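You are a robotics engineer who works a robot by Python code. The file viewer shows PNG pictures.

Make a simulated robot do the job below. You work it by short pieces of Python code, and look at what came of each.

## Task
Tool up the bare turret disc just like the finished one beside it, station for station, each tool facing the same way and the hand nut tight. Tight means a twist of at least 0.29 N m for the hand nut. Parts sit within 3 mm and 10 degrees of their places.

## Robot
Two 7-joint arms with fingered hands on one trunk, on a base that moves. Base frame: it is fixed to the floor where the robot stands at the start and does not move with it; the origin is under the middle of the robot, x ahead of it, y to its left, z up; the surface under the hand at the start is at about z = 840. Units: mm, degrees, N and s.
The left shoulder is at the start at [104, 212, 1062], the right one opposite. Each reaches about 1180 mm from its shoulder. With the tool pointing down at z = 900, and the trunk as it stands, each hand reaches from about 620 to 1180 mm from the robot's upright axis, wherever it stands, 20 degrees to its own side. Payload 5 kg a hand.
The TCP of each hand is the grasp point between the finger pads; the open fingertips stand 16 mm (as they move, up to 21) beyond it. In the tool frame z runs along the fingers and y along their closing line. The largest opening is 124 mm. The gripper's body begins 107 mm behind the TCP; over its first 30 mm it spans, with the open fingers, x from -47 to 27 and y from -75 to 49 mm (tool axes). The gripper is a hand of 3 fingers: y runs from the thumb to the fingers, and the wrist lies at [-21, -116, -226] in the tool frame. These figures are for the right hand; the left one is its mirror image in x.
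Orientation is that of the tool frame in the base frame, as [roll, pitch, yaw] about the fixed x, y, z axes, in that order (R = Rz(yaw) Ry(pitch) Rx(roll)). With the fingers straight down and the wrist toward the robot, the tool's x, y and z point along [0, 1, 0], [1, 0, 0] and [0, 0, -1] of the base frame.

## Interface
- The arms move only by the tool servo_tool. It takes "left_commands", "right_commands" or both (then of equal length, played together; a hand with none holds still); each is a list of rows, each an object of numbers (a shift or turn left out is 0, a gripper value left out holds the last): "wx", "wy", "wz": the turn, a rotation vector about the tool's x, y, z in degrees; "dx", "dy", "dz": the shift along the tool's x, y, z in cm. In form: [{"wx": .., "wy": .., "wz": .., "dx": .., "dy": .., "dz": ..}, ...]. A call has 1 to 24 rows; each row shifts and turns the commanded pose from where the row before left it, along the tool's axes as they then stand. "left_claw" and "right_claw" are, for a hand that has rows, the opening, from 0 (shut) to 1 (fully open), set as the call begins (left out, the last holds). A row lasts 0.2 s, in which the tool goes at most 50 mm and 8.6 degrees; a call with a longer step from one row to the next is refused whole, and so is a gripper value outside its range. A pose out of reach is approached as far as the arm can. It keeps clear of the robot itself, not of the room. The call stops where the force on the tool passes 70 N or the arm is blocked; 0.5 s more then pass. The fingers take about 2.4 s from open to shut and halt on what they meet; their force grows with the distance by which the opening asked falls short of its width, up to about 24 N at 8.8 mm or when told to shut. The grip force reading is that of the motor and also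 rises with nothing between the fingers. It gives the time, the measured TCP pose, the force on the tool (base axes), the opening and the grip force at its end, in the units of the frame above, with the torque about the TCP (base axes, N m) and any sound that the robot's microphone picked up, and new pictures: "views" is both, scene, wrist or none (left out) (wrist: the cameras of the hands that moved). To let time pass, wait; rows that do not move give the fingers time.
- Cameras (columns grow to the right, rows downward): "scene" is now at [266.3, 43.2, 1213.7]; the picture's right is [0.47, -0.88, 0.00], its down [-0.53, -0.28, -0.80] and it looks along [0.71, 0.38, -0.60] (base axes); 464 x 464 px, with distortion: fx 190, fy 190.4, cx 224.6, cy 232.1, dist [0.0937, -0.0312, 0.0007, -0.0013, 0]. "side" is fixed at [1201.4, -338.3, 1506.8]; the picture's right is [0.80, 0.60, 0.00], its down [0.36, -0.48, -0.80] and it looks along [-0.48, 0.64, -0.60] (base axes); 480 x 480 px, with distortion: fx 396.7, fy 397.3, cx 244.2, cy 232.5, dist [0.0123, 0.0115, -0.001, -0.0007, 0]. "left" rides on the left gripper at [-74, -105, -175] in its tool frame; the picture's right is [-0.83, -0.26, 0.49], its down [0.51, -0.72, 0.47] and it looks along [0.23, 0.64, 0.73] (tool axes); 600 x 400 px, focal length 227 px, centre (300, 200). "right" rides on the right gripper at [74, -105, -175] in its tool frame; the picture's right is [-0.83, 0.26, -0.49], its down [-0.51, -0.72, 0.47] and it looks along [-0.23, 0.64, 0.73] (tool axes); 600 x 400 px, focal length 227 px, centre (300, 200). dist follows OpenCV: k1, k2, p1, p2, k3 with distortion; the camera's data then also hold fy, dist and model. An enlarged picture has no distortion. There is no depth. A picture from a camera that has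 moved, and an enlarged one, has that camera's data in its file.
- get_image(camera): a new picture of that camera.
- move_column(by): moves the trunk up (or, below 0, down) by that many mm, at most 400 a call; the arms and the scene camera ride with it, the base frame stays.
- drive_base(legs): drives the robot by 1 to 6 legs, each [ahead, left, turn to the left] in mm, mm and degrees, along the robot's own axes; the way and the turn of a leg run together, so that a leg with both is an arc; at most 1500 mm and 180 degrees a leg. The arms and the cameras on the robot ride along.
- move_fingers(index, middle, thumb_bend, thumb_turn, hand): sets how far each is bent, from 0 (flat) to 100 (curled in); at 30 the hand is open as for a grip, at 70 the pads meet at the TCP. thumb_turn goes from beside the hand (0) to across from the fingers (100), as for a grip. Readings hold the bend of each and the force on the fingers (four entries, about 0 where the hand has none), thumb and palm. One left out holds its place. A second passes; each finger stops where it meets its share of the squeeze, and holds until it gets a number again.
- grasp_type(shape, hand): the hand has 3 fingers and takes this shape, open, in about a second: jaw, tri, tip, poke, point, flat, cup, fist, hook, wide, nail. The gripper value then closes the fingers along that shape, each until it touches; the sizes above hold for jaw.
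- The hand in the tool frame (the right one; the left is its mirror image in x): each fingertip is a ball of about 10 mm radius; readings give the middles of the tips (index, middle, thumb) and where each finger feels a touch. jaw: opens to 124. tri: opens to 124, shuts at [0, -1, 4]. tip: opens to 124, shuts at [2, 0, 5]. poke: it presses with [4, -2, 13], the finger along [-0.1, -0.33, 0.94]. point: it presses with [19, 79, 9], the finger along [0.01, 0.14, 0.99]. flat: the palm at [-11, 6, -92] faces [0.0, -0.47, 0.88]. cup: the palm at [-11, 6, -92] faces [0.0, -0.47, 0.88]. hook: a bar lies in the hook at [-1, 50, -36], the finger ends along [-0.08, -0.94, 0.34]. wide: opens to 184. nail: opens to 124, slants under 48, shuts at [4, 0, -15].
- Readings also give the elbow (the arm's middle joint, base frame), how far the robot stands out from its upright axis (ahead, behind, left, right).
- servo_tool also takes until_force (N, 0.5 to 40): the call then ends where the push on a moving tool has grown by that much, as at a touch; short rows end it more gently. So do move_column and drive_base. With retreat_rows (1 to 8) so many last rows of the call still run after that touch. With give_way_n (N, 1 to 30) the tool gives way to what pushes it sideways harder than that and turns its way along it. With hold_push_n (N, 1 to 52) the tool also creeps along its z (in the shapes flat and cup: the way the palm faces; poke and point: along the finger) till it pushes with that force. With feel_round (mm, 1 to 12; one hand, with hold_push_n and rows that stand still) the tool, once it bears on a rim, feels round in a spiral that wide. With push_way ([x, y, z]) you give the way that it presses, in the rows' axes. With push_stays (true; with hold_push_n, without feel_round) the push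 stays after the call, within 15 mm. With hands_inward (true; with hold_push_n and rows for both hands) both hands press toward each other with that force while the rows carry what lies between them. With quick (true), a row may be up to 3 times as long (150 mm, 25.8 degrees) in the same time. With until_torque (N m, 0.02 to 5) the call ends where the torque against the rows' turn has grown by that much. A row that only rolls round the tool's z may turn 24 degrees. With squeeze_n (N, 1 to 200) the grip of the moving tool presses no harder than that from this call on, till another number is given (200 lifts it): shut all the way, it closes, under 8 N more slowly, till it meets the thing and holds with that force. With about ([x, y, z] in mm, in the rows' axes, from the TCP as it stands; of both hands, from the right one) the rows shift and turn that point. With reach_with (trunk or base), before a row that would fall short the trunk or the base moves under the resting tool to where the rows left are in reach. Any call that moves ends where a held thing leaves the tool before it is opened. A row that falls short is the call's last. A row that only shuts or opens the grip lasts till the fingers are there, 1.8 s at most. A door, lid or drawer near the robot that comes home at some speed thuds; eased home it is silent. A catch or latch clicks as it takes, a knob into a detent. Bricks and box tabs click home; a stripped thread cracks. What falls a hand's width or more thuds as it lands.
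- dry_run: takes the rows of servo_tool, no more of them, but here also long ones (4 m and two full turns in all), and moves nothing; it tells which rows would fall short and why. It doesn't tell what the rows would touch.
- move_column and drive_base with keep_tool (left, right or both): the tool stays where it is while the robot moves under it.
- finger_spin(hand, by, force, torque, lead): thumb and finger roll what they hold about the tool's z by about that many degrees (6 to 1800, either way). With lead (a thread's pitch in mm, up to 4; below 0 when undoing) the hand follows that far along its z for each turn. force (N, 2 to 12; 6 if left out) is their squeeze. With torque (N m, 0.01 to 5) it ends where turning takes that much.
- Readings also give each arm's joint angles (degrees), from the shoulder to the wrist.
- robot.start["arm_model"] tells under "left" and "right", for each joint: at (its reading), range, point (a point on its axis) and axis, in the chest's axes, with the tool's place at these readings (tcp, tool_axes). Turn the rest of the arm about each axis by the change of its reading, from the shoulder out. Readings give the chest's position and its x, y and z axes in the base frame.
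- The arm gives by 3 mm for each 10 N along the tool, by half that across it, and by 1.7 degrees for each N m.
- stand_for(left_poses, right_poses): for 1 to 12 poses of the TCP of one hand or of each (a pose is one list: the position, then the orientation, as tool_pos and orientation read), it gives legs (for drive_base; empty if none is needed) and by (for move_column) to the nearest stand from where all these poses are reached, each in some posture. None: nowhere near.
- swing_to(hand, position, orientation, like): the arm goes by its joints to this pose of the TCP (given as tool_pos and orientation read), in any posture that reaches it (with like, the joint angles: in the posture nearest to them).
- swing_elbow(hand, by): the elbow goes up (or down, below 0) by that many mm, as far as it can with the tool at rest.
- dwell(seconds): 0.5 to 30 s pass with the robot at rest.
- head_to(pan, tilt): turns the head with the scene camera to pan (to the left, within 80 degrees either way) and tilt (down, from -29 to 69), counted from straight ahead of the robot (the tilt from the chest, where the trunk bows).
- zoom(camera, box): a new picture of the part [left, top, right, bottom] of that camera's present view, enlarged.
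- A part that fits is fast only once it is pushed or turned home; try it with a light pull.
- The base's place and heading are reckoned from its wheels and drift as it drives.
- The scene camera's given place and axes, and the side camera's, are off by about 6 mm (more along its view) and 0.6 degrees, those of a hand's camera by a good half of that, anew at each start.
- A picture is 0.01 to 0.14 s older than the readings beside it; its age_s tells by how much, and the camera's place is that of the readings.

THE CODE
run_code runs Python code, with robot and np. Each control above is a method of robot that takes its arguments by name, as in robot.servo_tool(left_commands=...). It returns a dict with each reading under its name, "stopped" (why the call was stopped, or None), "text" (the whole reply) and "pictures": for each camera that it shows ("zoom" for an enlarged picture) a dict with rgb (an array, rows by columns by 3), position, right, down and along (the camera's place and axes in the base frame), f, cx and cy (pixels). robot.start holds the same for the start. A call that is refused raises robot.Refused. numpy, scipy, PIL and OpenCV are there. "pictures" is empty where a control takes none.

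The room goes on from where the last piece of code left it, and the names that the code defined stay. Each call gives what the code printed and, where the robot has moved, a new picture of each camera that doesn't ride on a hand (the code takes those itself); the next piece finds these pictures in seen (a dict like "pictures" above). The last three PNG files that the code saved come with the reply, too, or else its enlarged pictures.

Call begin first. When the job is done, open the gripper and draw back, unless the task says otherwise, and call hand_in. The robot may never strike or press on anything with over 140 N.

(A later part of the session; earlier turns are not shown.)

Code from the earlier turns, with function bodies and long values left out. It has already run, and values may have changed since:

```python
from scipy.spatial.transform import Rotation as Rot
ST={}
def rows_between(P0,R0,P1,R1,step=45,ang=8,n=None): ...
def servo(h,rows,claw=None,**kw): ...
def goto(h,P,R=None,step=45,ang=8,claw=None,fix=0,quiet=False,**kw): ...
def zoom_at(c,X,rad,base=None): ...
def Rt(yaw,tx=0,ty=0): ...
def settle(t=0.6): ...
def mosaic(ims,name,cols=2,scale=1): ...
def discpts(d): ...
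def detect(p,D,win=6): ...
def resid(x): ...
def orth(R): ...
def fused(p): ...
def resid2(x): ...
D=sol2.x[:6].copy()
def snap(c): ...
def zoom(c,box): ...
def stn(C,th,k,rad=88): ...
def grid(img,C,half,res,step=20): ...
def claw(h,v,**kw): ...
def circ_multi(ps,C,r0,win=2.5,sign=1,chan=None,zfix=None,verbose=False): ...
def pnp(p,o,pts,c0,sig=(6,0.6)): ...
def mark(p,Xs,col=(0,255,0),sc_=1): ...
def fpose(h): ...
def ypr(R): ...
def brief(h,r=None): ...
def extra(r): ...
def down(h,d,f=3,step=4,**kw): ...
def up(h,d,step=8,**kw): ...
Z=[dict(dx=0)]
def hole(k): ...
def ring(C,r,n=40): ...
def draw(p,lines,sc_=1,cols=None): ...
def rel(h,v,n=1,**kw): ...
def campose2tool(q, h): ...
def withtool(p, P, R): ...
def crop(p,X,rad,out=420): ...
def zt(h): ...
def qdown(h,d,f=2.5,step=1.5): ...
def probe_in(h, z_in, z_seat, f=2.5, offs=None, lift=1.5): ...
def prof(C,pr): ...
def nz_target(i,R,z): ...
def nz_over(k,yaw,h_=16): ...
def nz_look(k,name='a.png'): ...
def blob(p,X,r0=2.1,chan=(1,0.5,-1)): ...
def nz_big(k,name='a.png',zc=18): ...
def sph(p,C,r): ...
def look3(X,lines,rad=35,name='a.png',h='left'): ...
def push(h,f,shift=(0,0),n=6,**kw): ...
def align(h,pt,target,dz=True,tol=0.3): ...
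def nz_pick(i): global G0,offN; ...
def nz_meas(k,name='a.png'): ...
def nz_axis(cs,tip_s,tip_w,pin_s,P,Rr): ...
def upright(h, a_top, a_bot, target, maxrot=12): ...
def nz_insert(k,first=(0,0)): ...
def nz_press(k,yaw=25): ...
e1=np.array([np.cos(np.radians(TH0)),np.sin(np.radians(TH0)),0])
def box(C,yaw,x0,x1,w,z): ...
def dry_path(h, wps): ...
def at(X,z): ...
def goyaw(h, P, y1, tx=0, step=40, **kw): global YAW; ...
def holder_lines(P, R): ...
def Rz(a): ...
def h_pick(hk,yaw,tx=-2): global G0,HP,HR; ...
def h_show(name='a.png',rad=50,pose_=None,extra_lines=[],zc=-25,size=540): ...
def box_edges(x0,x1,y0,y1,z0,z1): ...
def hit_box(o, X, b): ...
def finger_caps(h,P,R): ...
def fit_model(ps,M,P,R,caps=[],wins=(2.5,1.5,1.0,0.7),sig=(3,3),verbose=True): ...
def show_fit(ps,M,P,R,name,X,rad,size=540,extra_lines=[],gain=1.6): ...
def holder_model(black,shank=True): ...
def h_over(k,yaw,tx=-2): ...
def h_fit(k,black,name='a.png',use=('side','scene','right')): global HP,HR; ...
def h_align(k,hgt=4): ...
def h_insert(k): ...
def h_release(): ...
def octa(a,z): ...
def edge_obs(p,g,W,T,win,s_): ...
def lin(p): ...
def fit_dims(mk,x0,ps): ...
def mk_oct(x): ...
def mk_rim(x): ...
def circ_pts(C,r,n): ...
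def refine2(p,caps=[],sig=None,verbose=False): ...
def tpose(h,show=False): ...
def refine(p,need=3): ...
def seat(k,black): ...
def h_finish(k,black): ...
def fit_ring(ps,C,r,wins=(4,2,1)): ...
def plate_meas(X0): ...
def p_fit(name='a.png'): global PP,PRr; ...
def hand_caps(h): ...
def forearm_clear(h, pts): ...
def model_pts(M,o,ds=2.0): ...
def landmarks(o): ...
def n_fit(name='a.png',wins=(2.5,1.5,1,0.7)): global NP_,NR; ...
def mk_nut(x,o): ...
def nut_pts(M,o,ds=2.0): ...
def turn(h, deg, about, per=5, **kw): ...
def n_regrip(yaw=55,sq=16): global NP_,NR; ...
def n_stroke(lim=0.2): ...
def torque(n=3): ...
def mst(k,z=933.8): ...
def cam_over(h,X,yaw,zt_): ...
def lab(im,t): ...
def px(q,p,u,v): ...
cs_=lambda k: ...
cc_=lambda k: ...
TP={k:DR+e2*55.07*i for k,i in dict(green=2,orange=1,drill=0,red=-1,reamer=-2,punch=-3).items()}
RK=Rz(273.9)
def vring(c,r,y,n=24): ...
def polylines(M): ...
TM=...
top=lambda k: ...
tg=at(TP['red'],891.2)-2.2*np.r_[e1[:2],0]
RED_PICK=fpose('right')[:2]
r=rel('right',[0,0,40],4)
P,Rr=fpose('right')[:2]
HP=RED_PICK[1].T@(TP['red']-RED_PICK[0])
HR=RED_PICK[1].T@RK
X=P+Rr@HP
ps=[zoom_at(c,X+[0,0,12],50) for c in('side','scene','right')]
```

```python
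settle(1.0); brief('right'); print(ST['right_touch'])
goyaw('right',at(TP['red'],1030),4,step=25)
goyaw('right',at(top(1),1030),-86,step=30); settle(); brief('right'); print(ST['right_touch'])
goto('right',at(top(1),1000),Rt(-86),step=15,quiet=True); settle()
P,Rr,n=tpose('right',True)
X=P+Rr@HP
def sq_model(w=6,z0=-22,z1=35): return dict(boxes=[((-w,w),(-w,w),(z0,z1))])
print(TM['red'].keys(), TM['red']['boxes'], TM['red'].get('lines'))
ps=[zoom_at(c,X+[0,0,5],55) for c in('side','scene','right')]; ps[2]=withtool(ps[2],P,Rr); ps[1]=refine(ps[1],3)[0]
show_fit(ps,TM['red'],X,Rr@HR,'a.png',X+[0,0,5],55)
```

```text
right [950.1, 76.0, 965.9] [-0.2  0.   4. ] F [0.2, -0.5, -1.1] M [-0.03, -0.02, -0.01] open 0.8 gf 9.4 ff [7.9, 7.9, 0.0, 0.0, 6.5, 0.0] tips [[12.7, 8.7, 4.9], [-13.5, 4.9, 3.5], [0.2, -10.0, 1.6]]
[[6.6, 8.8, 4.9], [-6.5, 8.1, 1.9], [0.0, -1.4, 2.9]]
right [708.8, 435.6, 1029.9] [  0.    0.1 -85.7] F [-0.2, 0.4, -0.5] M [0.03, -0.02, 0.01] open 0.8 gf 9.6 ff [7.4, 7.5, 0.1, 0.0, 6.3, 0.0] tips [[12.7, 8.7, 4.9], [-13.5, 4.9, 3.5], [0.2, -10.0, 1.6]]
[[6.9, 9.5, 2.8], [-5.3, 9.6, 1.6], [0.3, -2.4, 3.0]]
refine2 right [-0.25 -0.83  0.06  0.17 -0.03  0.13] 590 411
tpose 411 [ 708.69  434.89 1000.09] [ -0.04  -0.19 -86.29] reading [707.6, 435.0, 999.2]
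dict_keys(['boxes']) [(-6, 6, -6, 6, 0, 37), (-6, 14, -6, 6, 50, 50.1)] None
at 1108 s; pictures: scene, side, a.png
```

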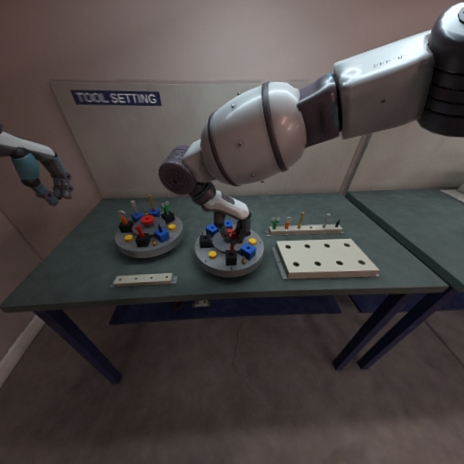

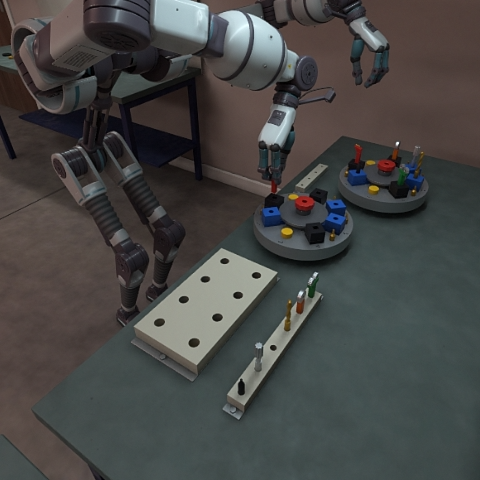

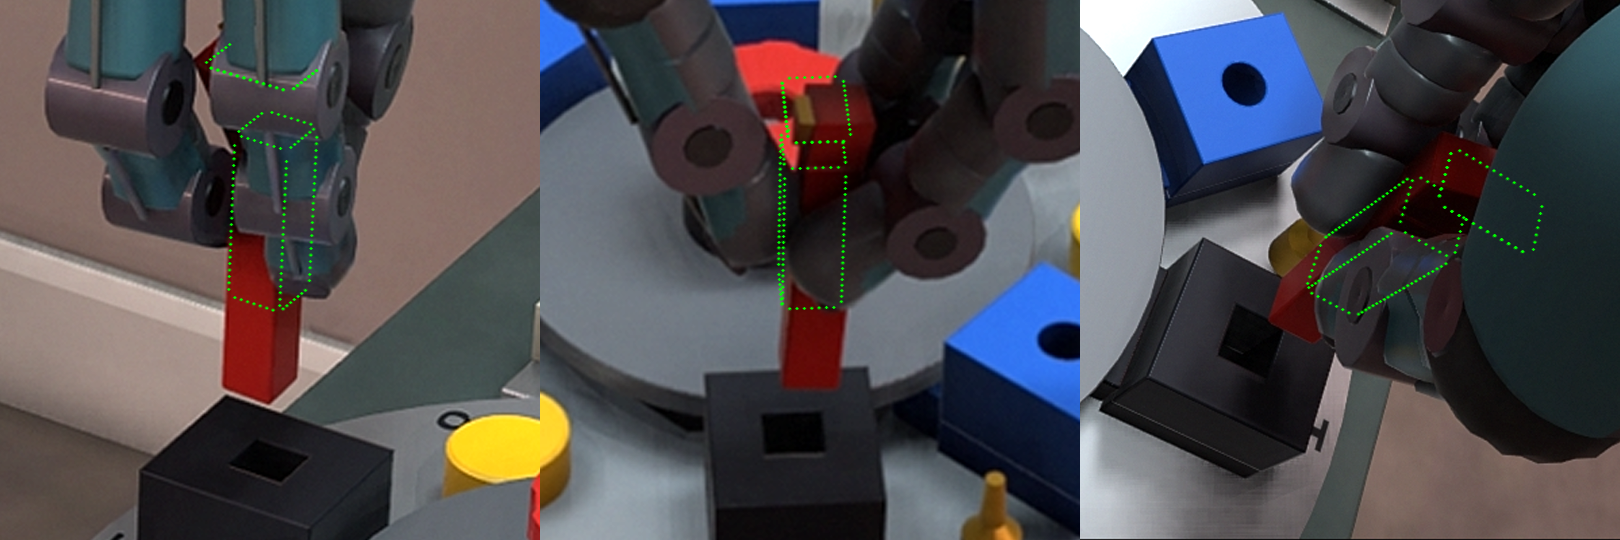

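```python
SQ=dict(boxes=[(-6,6,-6,6,-22,37)])
def sock_lines(k):
    R=Rz(D[3]+45*(k-1));c=top(k)
    if k in (1,4,7): return [np.array([c+R@np.array([a,b,0]) for a,b in((6.6,6.6),(-6.6,6.6),(-6.6,-6.6),(6.6,-6.6),(6.6,6.6))])]
    return [ring(c,6.4)]
def t_fit(h,k,M,name='a.png',use=('side','scene','w'),wins=(2.5,1.5,1.0,0.7),sig=(3,4),zb=-22,zc=5,rad=50):
    global HP,HR,LASTPS
    P,Rr,n=tpose(h,True);X=P+Rr@HP
    ps_=[]
    for c in use:
        p=zoom_at(h if c=='w' else c,X+[0,0,zc],rad+5)
        if c=='w': p=withtool(p,P,Rr)
        if c=='scene': p=refine(p,3)[0]
        ps_.append(p)
    LASTPS=ps_
    Pf,Rf,ob=fit_model(ps_,M,X,Rr@HR,finger_caps(h,P,Rr),wins=wins,sig=sig)
    HP=Rr.T@(Pf-P);HR=Rr.T@Rf
    bot=Pf+Rf@[0,0,zb];want=(D[3]+45*(k-1))
    print('shank end',bot,'socket',top(k),'tilt',np.degrees(Rf[:2,2]),'yaw err',(np.degrees(np.arctan2(Rf[1,0],Rf[0,0]))-want+180)%360-180,'HP',HP)
    show_fit(ps_,M,Pf,Rf,name,Pf+[0,0,zc],rad,extra_lines=sock_lines(k))
print(D)
# start: tilt 4 deg about tool x, about the shank end
Rg=Rot.from_rotvec(np.radians([4,0,0])).as_matrix()
for s in (1,-1):
    Rg=Rot.from_rotvec(np.radians([4*s,0,0])).as_matrix(); print(s,(Rg@HR)[:,2])
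Rg=Rot.from_rotvec(np.radians([4,0,0])).as_matrix()
if (Rg@HR)[1,2]<HR[1,2]: Rg=Rg.T
HR=Rg@HR; HP=np.array([0,3.7,3.5])-HR@np.array([0,0,21.]); print(HP)
t_fit('right',1,SQ)
```

```text
[795.93 441.56 899.79 183.92  87.99 108.96]
1 [-0.    0.07 -1.  ]
-1 [-0.   -0.07 -1.  ]
[ 0.03  2.14 24.44]
refine2 right [-0.23 -0.86  0.07  0.18 -0.02  0.14] 590 410
tpose 410 [ 708.69  434.87 1000.1 ] [ -0.04  -0.19 -86.28] reading [707.6, 435.0, 999.2]
fit shift [-0.85 -1.15  0.29] turn [-1.69  2.84  0.88] n [55, 62, 56] median res 0.12
shank end [706.98 432.54 954.  ] socket [708.15 435.54 933.79] tilt [ 2.9 -2.5] yaw err 0.5216179781511983 HP [-0.89  3.23 24.15]
at 1108 s; pictures: a.png
```

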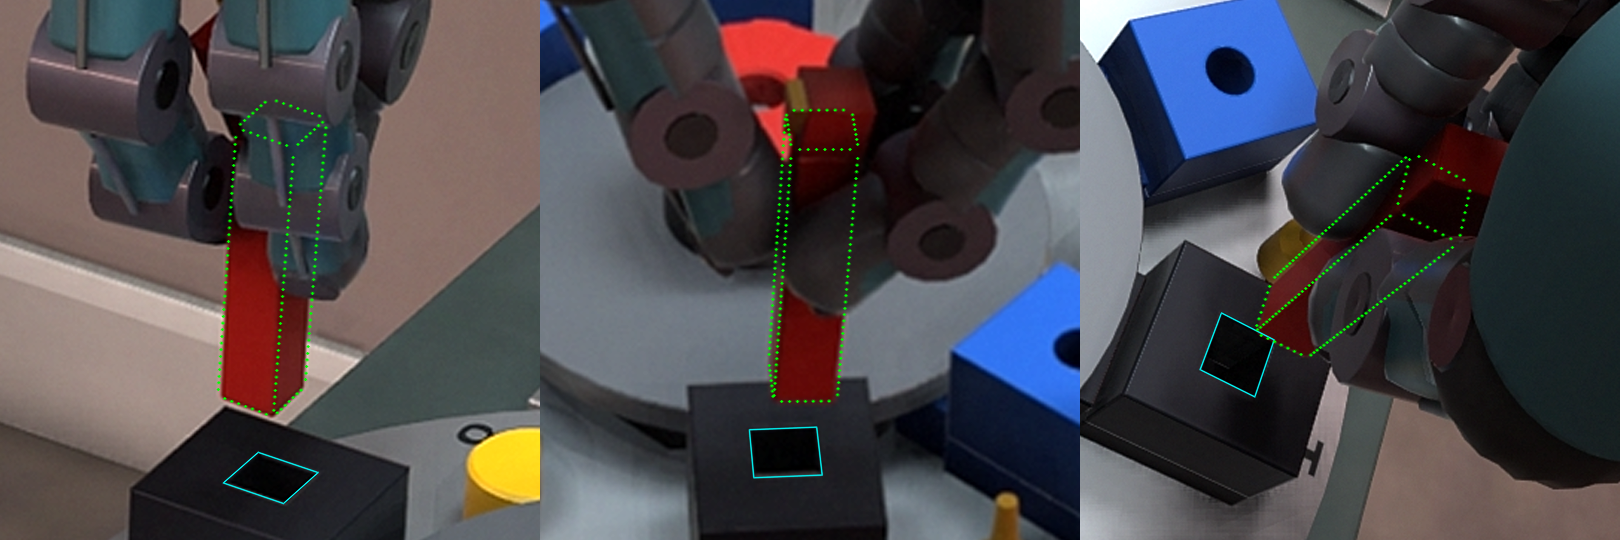

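```python
def t_align(h,k,hgt=4,zb=-22,round_=False,dyaw=0):
    P,Rr,n=tpose(h)
    if round_:
        ax=Rr@HR[:,2];rv=np.cross(ax,[0,0,1.]);R1=Rot.from_rotvec(rv).as_matrix()@Rr
    else:
        want=Rz(D[3]+45*(k-1)+dyaw);R1=want@HR.T
    bot=HP+HR@np.array([0,0,zb]);tg=top(k)+[0,0,hgt]
    ang=np.degrees(np.linalg.norm(Rot.from_matrix(R1@Rr.T).as_rotvec()))
    if ang>15: raise Exception('turn of %.1f'%ang)
    servo(h,rows_between(P,Rr,tg-R1@bot,R1,4,1.5));settle()
    P,Rr=align(h,bot,tg);print('rot err',np.degrees(Rot.from_matrix(R1@Rr.T).as_rotvec()))
    return P,Rr
t_align('right',1,5)
t_fit('right',1,SQ,wins=(1.5,1.0,0.7))
brief('right')
```

```text
aligned [707.56 435.31 938.9 ] target [708.15 435.54 938.79] n 397 [ -2.63  -2.74 -86.7 ]
rot err [-0.09 -0.19  0.03]
refine2 right [ 0.35 -1.27  0.37  0.24 -0.    0.08] 569 398
tpose 398 [707.72 439.71 984.61] [ -2.66  -2.71 -86.71] reading [707.3, 441.3, 984.5]
fit shift [-0.1 -0.1 -0.5] turn [ 0.37  0.11 -0.37] n [57, 55, 58] median res 0.10
shank end [707.99 435.44 938.12] socket [708.15 435.54 933.79] tilt [ 0.32 -0.42] yaw err -0.4105375215348772 HP [-1.02  3.31 24.65]
right [707.3, 441.3, 984.5] [ -2.9  -2.8 -86.6] F [0.2, 0.9, -0.8] M [0.01, 0.02, 0.01] open 0.8 gf 10.1 ff [7.5, 7.6, 0.1, 0.0, 6.3, 0.0] tips [[12.7, 8.7, 4.9], [-13.5, 4.9, 3.5], [0.2, -10.0, 1.6]]
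at 1114 s; pictures: scene, side, a.png
```

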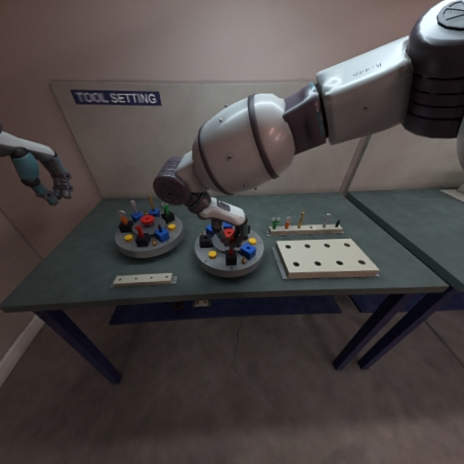

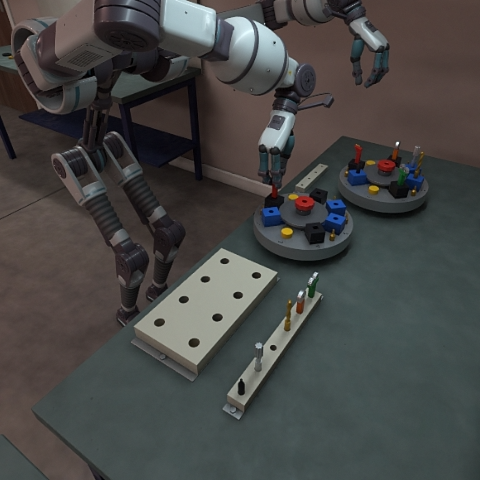

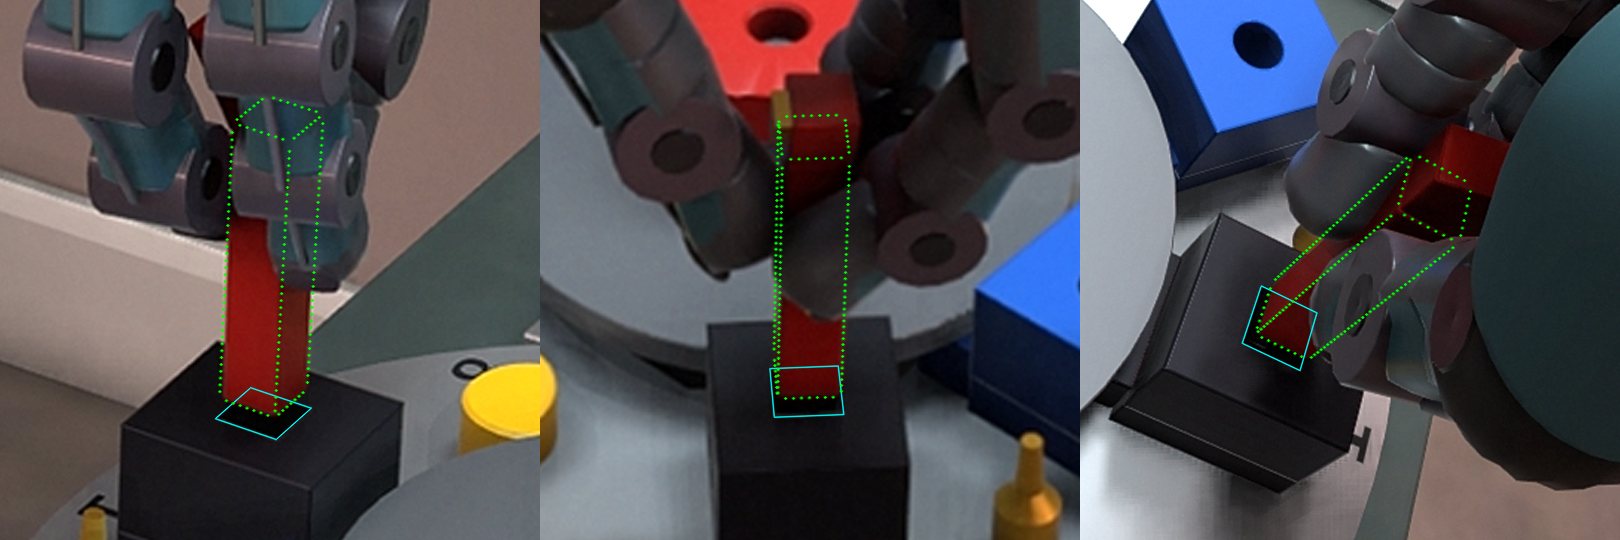

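```python
def t_insert(h,k,zo=931,zb=-22,f=2.5):
    P,Rr,n=tpose(h);org=P+Rr@HP;bot=org+Rr@HR@[0,0,zb]
    d=top(k)-bot;d[2]=0
    if np.linalg.norm(d)>0.35: rel(h,d);settle(0.5)
    zs=zt(h)-(org[2]-zo);zin=zt(h)-(bot[2]-(top(k)[2]-5));print('seat TCP z',zs,'in',zin)
    offs=[(0,0)]+[(0.8*np.cos(a),0.8*np.sin(a)) for a in np.radians([0,120,240,60,180,300])]
    ok=probe_in(h,zin,zs,f=f,offs=offs,lift=2)
    P,Rr,n=tpose(h);print('ok',ok,'origin',P+Rr@HP);brief(h)
    return ok,zs
ok,zs=t_insert('right',1)
P,Rr,n=tpose('right'); X=P+Rr@HP
ps=[zoom_at(c,X+[0,0,20],55) for c in('side','scene','right')]; ps[2]=withtool(ps[2],P,Rr); ps[1]=refine(ps[1],3)[0]
show_fit(ps,TM['red'],X,Rr@HR,'a.png',X+[0,0,20],50,extra_lines=sock_lines(1))
```

```text
seat TCP z 955.387331132221 in 975.1722739143129
  try [0. 0.] -> [706.7, 441.1, 956.0] F [1.5, 0.5, 0.0] open 0.8 stop
ok True origin [707.96 435.71 932.15]
right [706.7, 441.1, 956.0] [ -2.9  -2.8 -86.6] F [1.5, 0.5, 0.0] M [0.0, -0.01, 0.02] open 0.8 gf 9.9 ff [8.1, 7.5, 0.1, 0.0, 6.2, 0.0] tips [[12.7, 8.7, 4.9], [-13.5, 4.9, 3.5], [0.2, -10.0, 1.6]]
at 1119 s; pictures: scene, side, a.png
```

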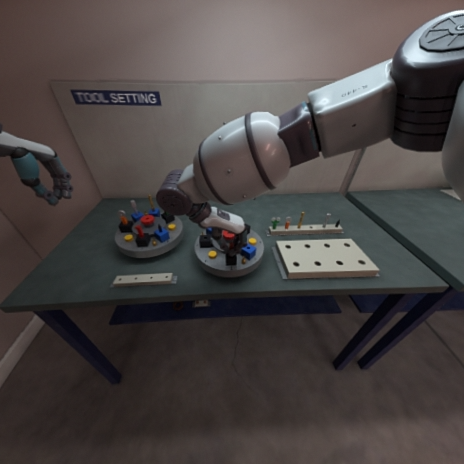

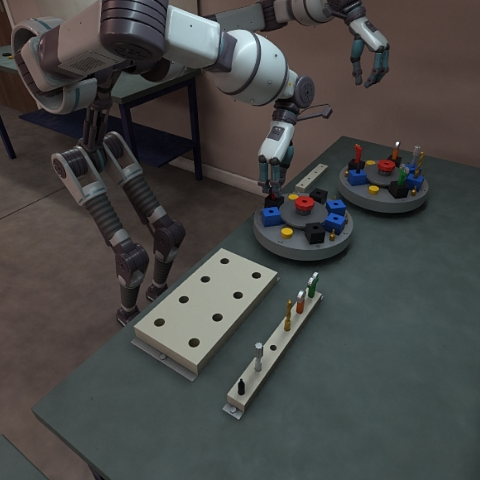

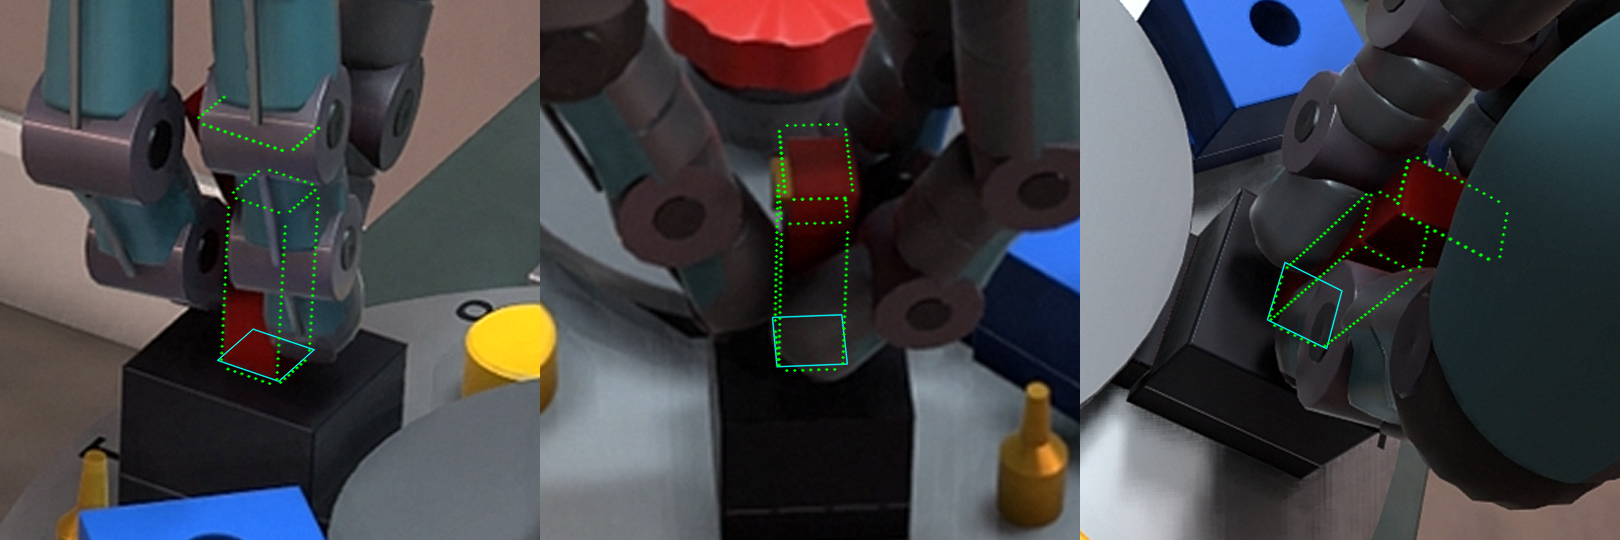

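```python
r=push('right',8); brief('right')
P,Rr,n=tpose('right'); print(P,P+Rr@HP)
X=P+Rr@HP
ps=[zoom_at(c,X+[0,0,20],55) for c in('side','scene','right')]; ps[2]=withtool(ps[2],P,Rr); ps[1]=refine(ps[1],3)[0]
show_fit(ps,TM['red'],X,Rr@HR,'a.png',X+[0,0,20],50,extra_lines=sock_lines(1))
```

```text
push 8 TCP [706.9 439.8 954.1] F [1.18, 0.89, 5.63] [1.6, 1.9, 6.4] index [719.1  431.84 949.78] [11.5  8.4  5.3]
right [706.9, 439.8, 954.1] [ -2.8  -2.8 -86.7] F [1.6, 1.9, 6.4] M [-0.03, -0.05, 0.05] open 1.5 gf 9.9 ff [8.9, 7.5, 0.0, 0.0, 7.3, 0.0] tips [[11.5, 8.4, 5.3], [-13.9, 3.7, 3.0], [0.0, -8.8, 2.7]]
[707.49 441.11 954.98] [707.95 436.67 930.5 ]
at 1121 s; pictures: scene, side, a.png
```

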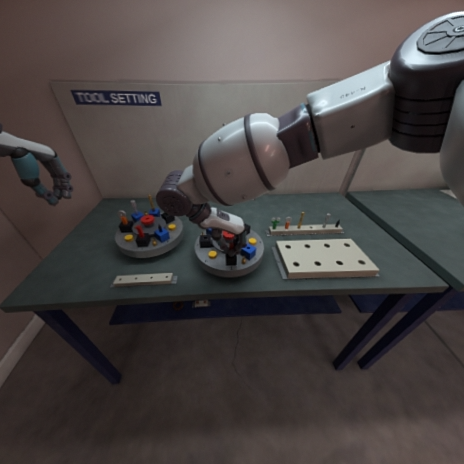

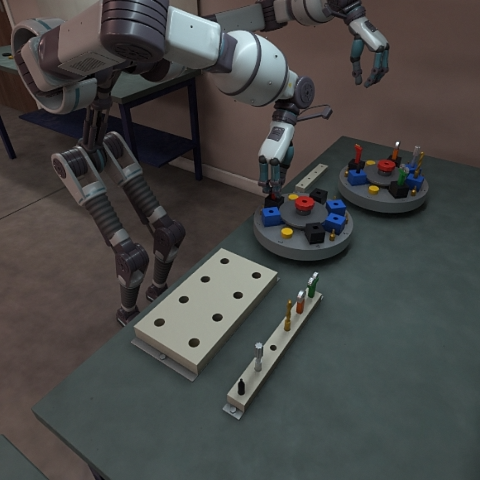

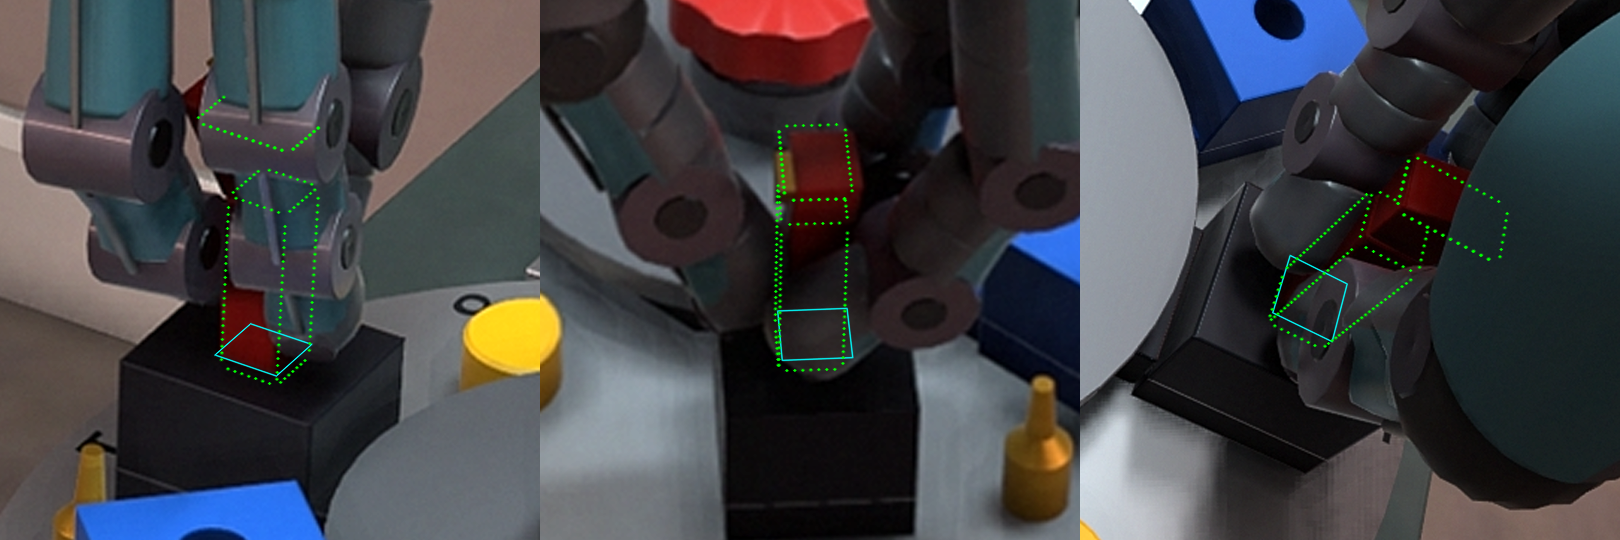

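```python
rel('right',[0,0,1.2]); r=servo('right',Z*6,claw=0.3); extra(r); settle(0.5); brief('right')
r=rel('right',[0,0,60],6,until_force=4); extra(r); brief('right')
goyaw('right',[760,250,1050],-20,step=35); settle()
def compare(k,M=None,name='a.png',zo=932,cams=('side','scene'),rad=55,zc=25,size=440):
    ims=[]
    for c in cams:
        for X in (at(top(k),zo),mst(k,zo)):
            X=np.array(X,float);p=zoom_at(c,X+[0,0,zc],rad+5)
            if c=='scene' and X[1]<600: p=refine(p,3)[0]
            q=crop(p,X+[0,0,zc],rad,size);q['rgb']=np.clip(q['rgb']*1.5,0,255)
            R=Rz(D[3]+45*(k-1));L=[X+l@R.T for l in polylines(M)] if M else []
            ims.append(draw(q,L,cols=[(0,255,0)]))
    mosaic(ims,name,4)
compare(1,TM['red'])
```

```text
right [705.7, 440.1, 953.1] [ -2.8  -2.8 -86.6] F [-0.5, 0.1, 0.3] M [0.03, -0.01, 0.03] open 36.1 gf 0.0 ff [0.0, 0.1, 0.1, 0.0, 0.1, 0.0] tips [[11.9, 27.9, 4.7], [-11.8, 28.4, 4.9], [0.0, -29.3, 4.2]]
right [706.2, 438.9, 1014.5] [ -2.8  -2.9 -86.8] F [0.0, 0.7, -0.1] M [0.02, 0.0, 0.01] open 36.1 gf 0.1 ff [0.1, 0.0, 0.0, 0.0, 0.0, 0.0] tips [[11.9, 27.9, 4.7], [-11.8, 28.4, 4.9], [0.0, -29.3, 4.2]]
at 1130 s; pictures: scene, side, a.png
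```

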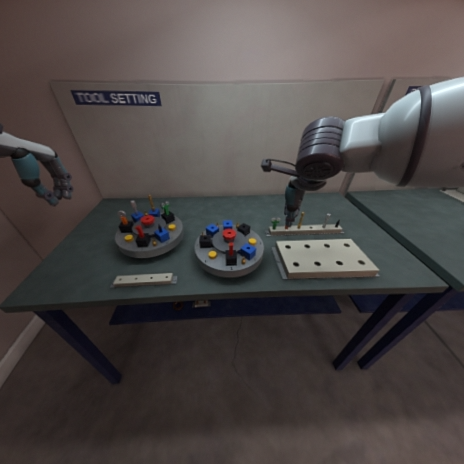

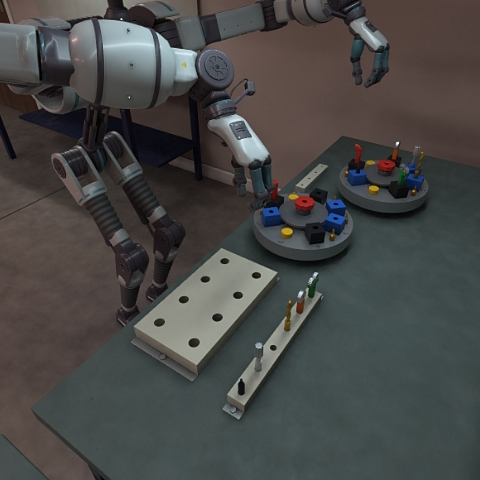

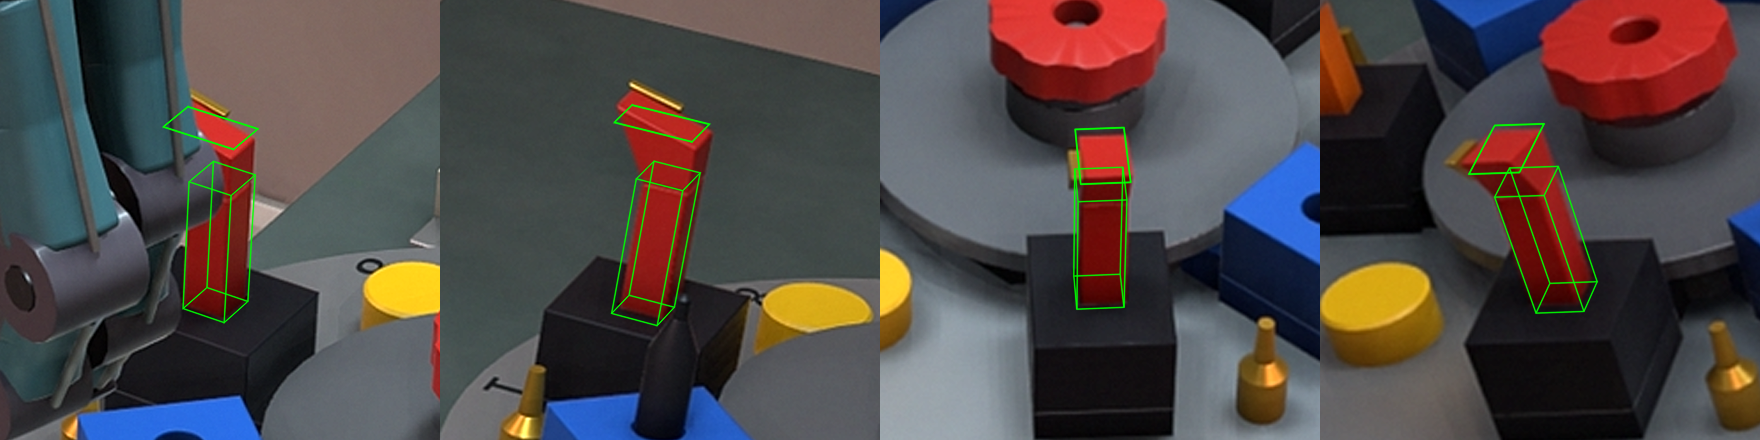

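```python
print(dry_path('right',[(at(TP['green'],1010),4),(at(TP['green'],888),4),(at(TP['green'],1030),4),(at(top(4),1030),49),(at(top(4),954),49)]))
def t_approach(h,name,yaw,z=888,oy=1.2,claw=0.22,zhigh=1010,M=None,zmid=None):
    Rw=Rt(yaw);tg=at(TP[name],z)-Rw@np.array([0,oy,0])
    goyaw(h,at(tg,zhigh),yaw,claw=claw); settle(0.5)
    if zmid: goto(h,at(tg,zmid),Rw,step=20,quiet=True); settle(0.5)
    P,Rr,n=tpose(h,True)
    X=TP[name]+[0,0,28]
    ps=[zoom_at(c,X,50) for c in('side','scene',h)]; ps[2]=withtool(ps[2],P,Rr)
    show_fit(ps,M or TM[name],TP[name],RK,'a.png',X,48)
    return tg
tg=t_approach('right','green',4,zmid=965)
```

```text
every row is in reach
refine2 right [-1.73  3.18  0.03 -0.67 -0.04  0.01] 217 148
tpose 148 [938.   242.82 963.98] [-0.47  0.01  4.23] reading [938.0, 242.0, 966.0]
at 1134 s; pictures: scene, side, a.png
```

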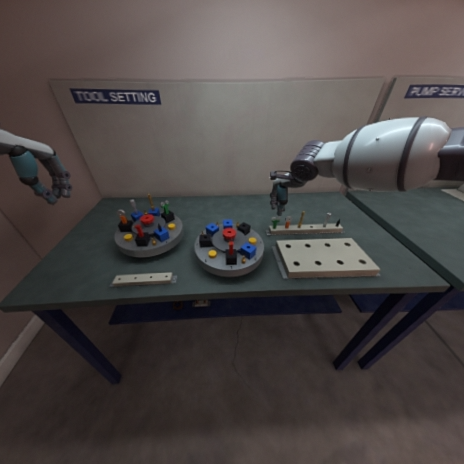

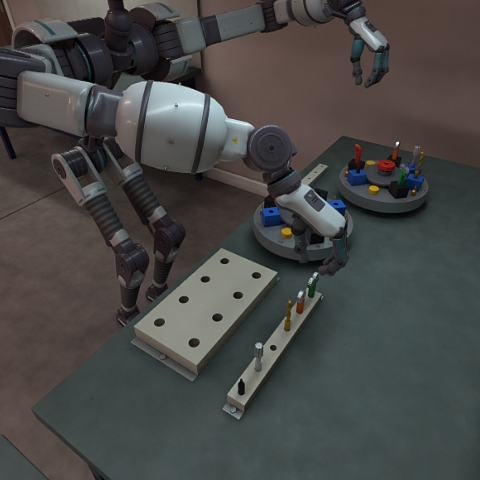

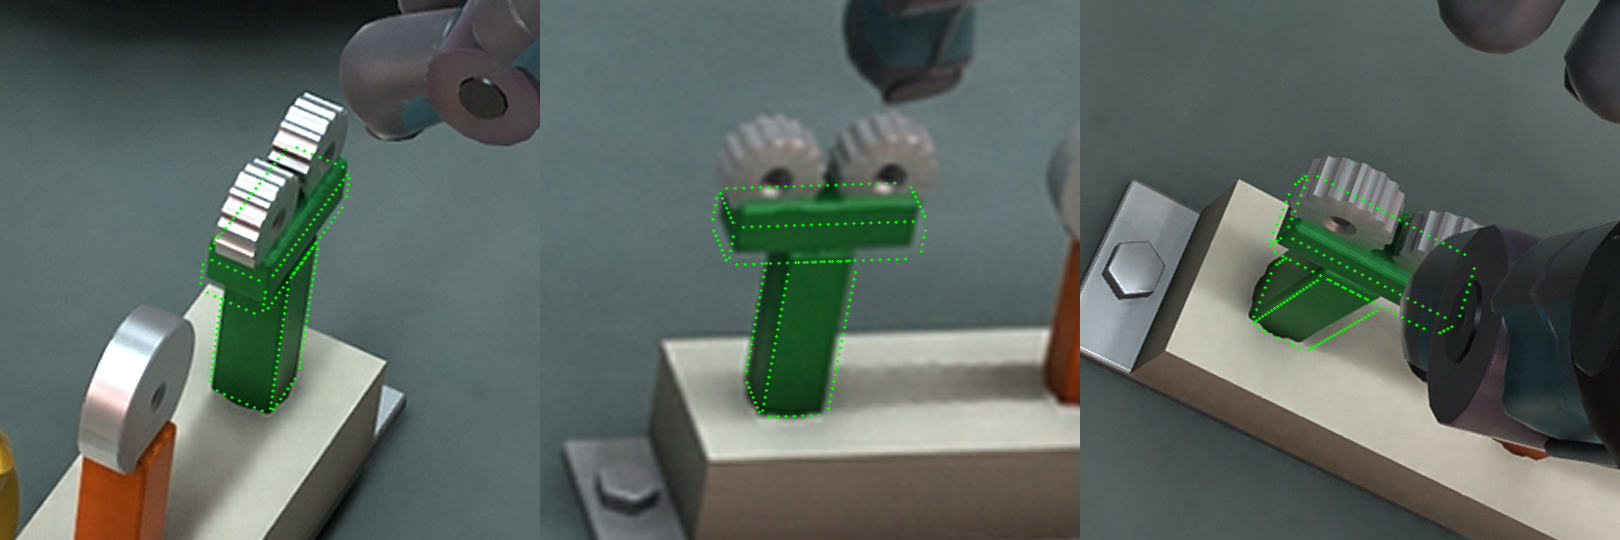

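```python
def t_grip(h,name,tg,sq=8,M=None):
    global HP,HR
    P,Rr=fpose(h)[:2];d=tg-P;rel(h,[d[0],d[1],0])
    r=down(h,zt(h)-tg[2]-3,f=3,step=5); settle(0.5)
    if r['stopped']: raise Exception('touched on the way down')
    for i in range(2):
        P,Rr=fpose(h)[:2];d=tg-P
        if np.linalg.norm(d)>0.5: rel(h,d);settle(0.5)
    print('at',fpose(h)[0],'target',tg)
    r=servo(h,Z*6,claw=0.0,squeeze_n=sq); settle(); brief(h); print(ST[h+'_touch'])
    P,Rr=fpose(h)[:2];HP=Rr.T@(TP[name]-P); HR=Rr.T@RK;X=TP[name]+[0,0,28]
    ps=[zoom_at(c,X,50) for c in('side','scene',h)]; ps[2]=withtool(ps[2],P,Rr)
    show_fit(ps,M or TM[name],TP[name],RK,'a.png',X,48)
TM['green']=dict(boxes=[(-5.5,5.5,-5.5,5.5,0,37),(-15,15,-5.5,5.5,37,45)])
t_grip('right','green',tg)
```

```text
right [938.5, 240.1, 889.4] [0.1 0.1 3.9] F [0.5, -0.3, 0.7] M [0.03, -0.03, -0.02] open 28.9 gf 0.1 ff [0.0, 0.1, 0.0, 0.1, 0.0, 0.0] tips [[11.9, 22.8, 5.7], [-12.4, 22.4, 4.8], [-0.2, -25.1, 2.7]]
at [938.1  239.95 888.66] target [938.91 240.9  888.  ]
right [938.8, 239.0, 888.0] [0.1 0.1 3.9] F [0.6, 0.3, 0.2] M [0.02, -0.04, -0.01] open 5.1 gf 5.9 ff [4.7, 1.5, 0.0, 0.0, 3.6, 0.0] tips [[13.4, 11.9, 5.6], [-11.8, 9.1, 4.6], [-0.6, -14.9, 3.2]]
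[[7.0, 6.2, 5.7], [-3.6, 6.4, 4.0], [1.1, -6.2, 2.9]]
at 1145 s; pictures: scene, side, a.png
```

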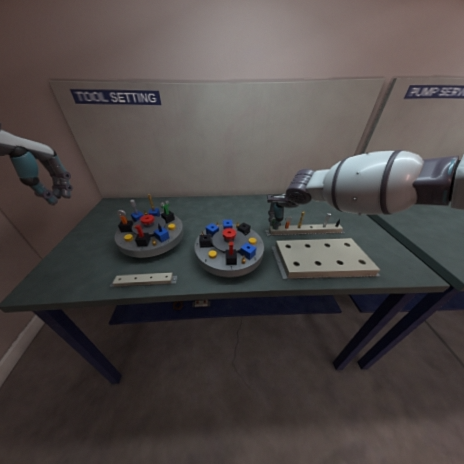

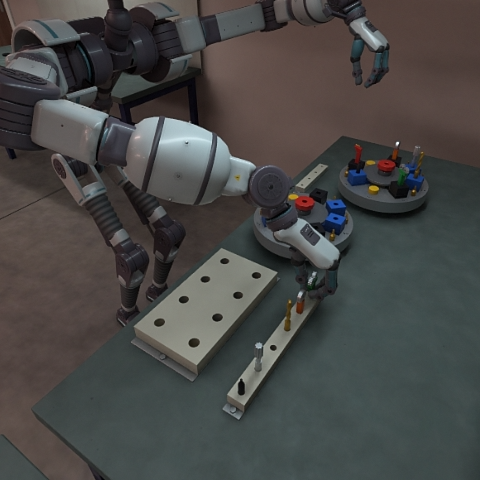

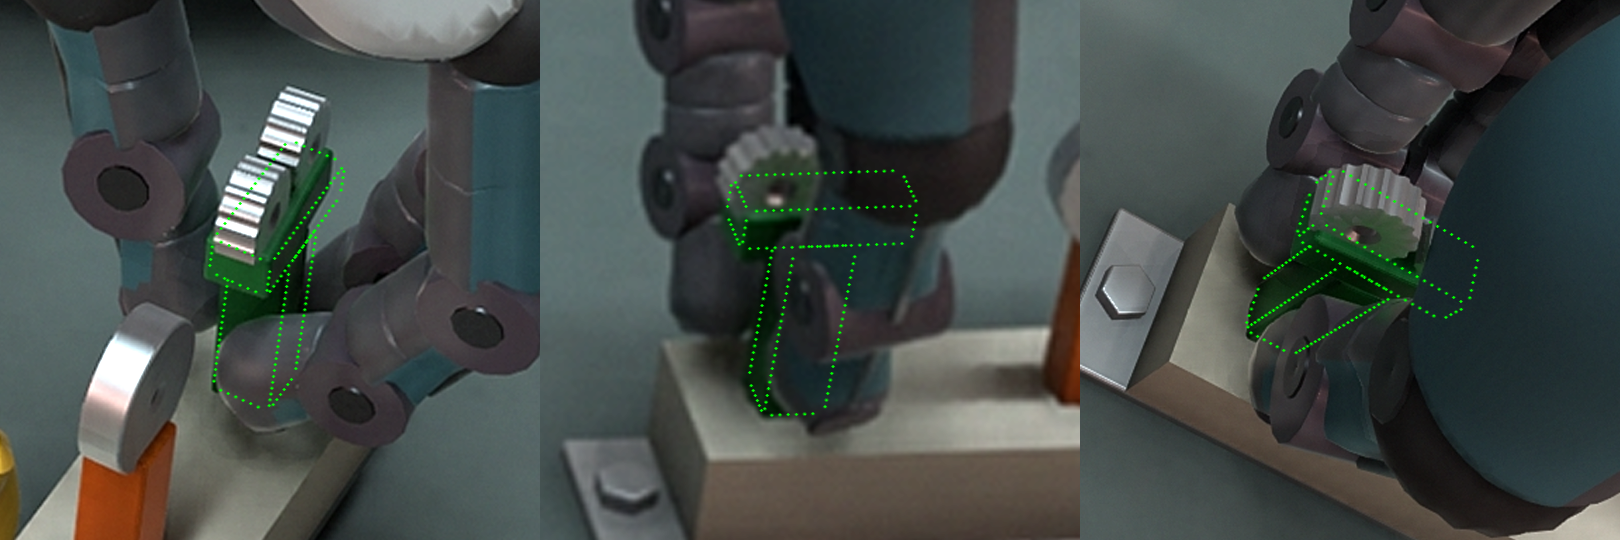

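```python
rel('right',[0.4,1.3,0]); r=servo('right',Z*6,claw=0.0,squeeze_n=10); settle(1.0); brief('right'); print(ST['right_touch'])
def t_lift(h,name,M=None,dz=80):
    global HP,HR
    P,Rr=fpose(h)[:2];HP=Rr.T@(TP[name]-P); HR=Rr.T@RK
    r=rel(h,[0,0,32],8,until_force=8); extra(r); brief(h)
    if r['stopped']: raise Exception('held back')
    r=rel(h,[0,0,dz-32],4); settle(1.0); brief(h); print(ST[h+'_touch'])
    P,Rr=fpose(h)[:2];X=P+Rr@HP
    ps=[zoom_at(c,X+[0,0,18],55) for c in('side','scene',h)]; ps[2]=withtool(ps[2],P,Rr)
    show_fit(ps,M or TM[name],X,Rr@HR,'a.png',X+[0,0,18],55)
TM['green']=dict(boxes=[(-5.5,5.5,-5.5,5.5,-22,37),(-15,15,-5.5,5.5,37,45)])
t_lift('right','green')
```

```text
right [939.3, 239.7, 888.3] [0.1 0.1 3.9] F [1.0, -1.7, -0.2] M [0.04, -0.03, -0.01] open 3.8 gf 7.0 ff [5.1, 2.0, 0.0, 0.0, 5.3, 0.0] tips [[13.3, 10.6, 5.8], [-11.9, 8.1, 5.0], [0.2, -14.5, 2.5]]
[[8.6, 6.0, 6.7], [-4.0, 7.0, 5.2], [0.8, -5.6, 3.3]]
  > right_touch: [[7.2, 7.8, 2.1], [-5.4, 5.4, 1.3], [0.9, -1.3, 0.8]]
right [941.5, 241.3, 923.9] [-0.2  0.1  4. ] F [1.6, 0.8, 1.4] M [-0.04, 0.15, 0.02] open 0.4 gf 9.6 ff [5.9, 4.4, 0.0, 0.1, 5.7, 0.0] tips [[12.5, 5.8, 3.7], [-13.9, 3.9, 2.8], [0.9, -8.9, 2.6]]
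right [939.2, 241.3, 969.3] [0.1 0.2 3.9] F [-0.4, -0.2, -1.1] M [-0.03, 0.06, 0.02] open 0.4 gf 10.4 ff [5.9, 4.4, 0.0, 0.0, 5.7, 0.0] tips [[12.5, 5.8, 3.7], [-13.9, 3.9, 2.8], [0.9, -8.9, 2.6]]
[[7.5, 8.6, 2.3], [-4.9, 5.4, 1.7], [-0.1, -1.5, 0.3]]
at 1152 s; pictures: scene, side, a.png
```

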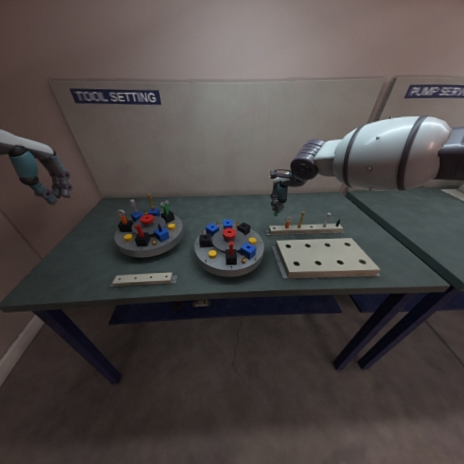

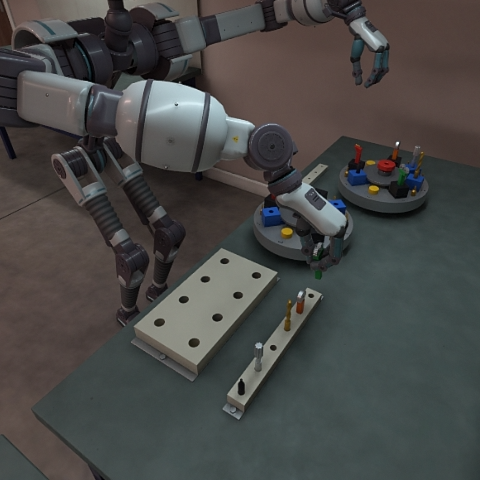

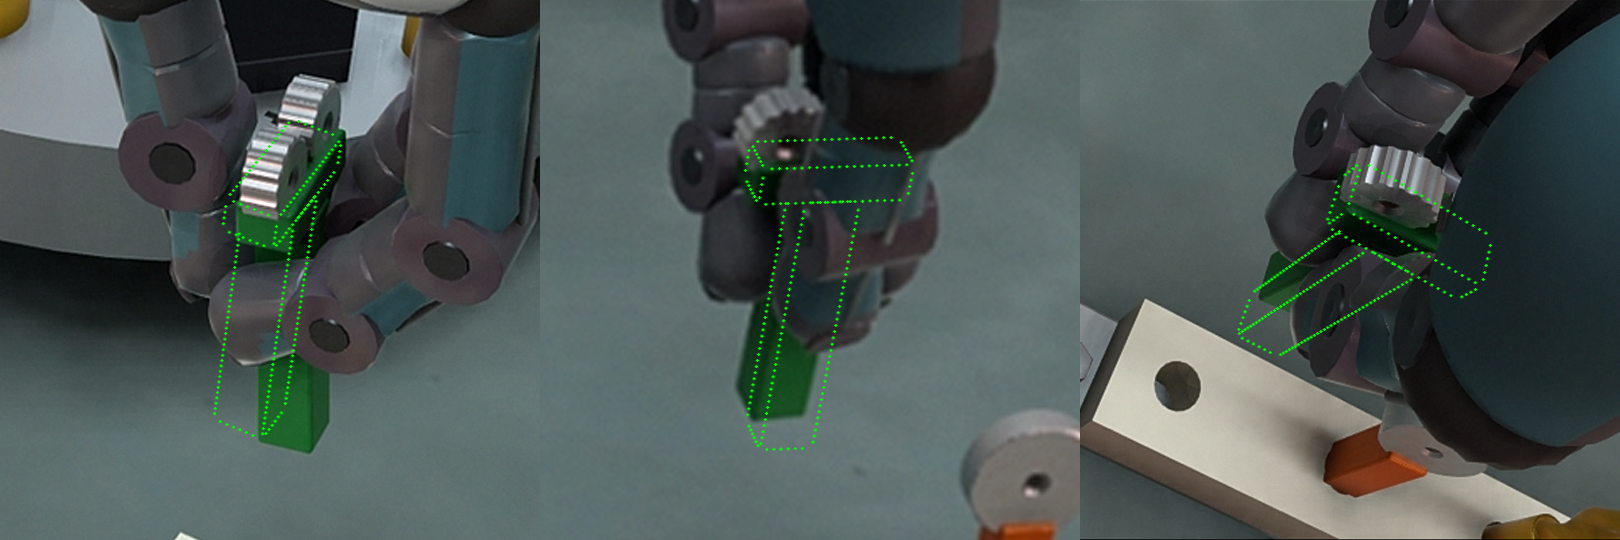

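```python
def retilt(ax_deg,piv_z,piv_tool):
    # rotate the in-hand guess by a rotation vector (tool axes, deg), keeping the point piv_z of the axis at piv_tool
    global HP,HR
    HR=Rot.from_rotvec(np.radians(ax_deg)).as_matrix()@HR; HP=np.array(piv_tool,float)-HR@np.array([0,0,piv_z])
retilt([-8,0,0],40,[1,2.0,-17.5]); print(HP+HR@[0,0,-22])
retilt([0,0,-8],40,[1,2.0,-17.5])
P,Rr=fpose('right')[:2];X=P+Rr@HP
ps=[zoom_at(c,X+[0,0,18],55) for c in('side','scene','right')]; ps[2]=withtool(ps[2],P,Rr)
Pf,Rf,ob=fit_model(ps,TM['green'],X,Rr@HR,finger_caps('right',P,Rr),wins=(3,2,1.2,0.8),sig=(4,6))
HP=Rr.T@(Pf-P);HR=Rr.T@Rf
show_fit(ps,TM['green'],Pf,Rf,'b.png',X+[0,0,18],55)
goyaw('right',at(TP['green'],1030),4,step=25)
goyaw('right',at(top(4),1030),49,step=30); settle(); brief('right')
goto('right',at(top(4),1000),Rt(49),step=15,quiet=True); settle()
t_fit('right',4,TM['green'],zc=12,rad=55)
```

```text
[ 1.11 10.74 43.88]
fit shift [ 0.36 -1.42  0.14] turn [-2.4  -2.34 -1.13] n [66, 72, 49] median res 0.12
right [862.9, 384.3, 1029.1] [ 0.2  0.2 48.6] F [0.4, -0.8, -1.0] M [-0.02, -0.02, -0.01] open 0.7 gf 9.8 ff [8.0, 5.5, 0.1, 0.0, 6.0, 0.1] tips [[11.8, 5.8, 4.9], [-13.9, 3.9, 2.8], [0.9, -8.9, 2.6]]
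refine2 right [ 0.92  0.29 -0.26  0.05  0.11 -0.02] 564 373
tpose 373 [ 861.96  381.59 1000.57] [ 0.03 -0.43 49.23] reading [862.1, 382.8, 1001.0]
fit shift [ 1.17  0.42 -0.47] turn [ 1.28 -0.54 -1.22] n [85, 90, 47] median res 0.15
shank end [870.91 391.41 956.57] socket [862.26 383.75 933.79] tilt [-8.08 -8.04] yaw err 5.8693902504727475 HP [-0.2   8.93 22.43]
at 1158 s; pictures: scene, side, b.png, a.png
```

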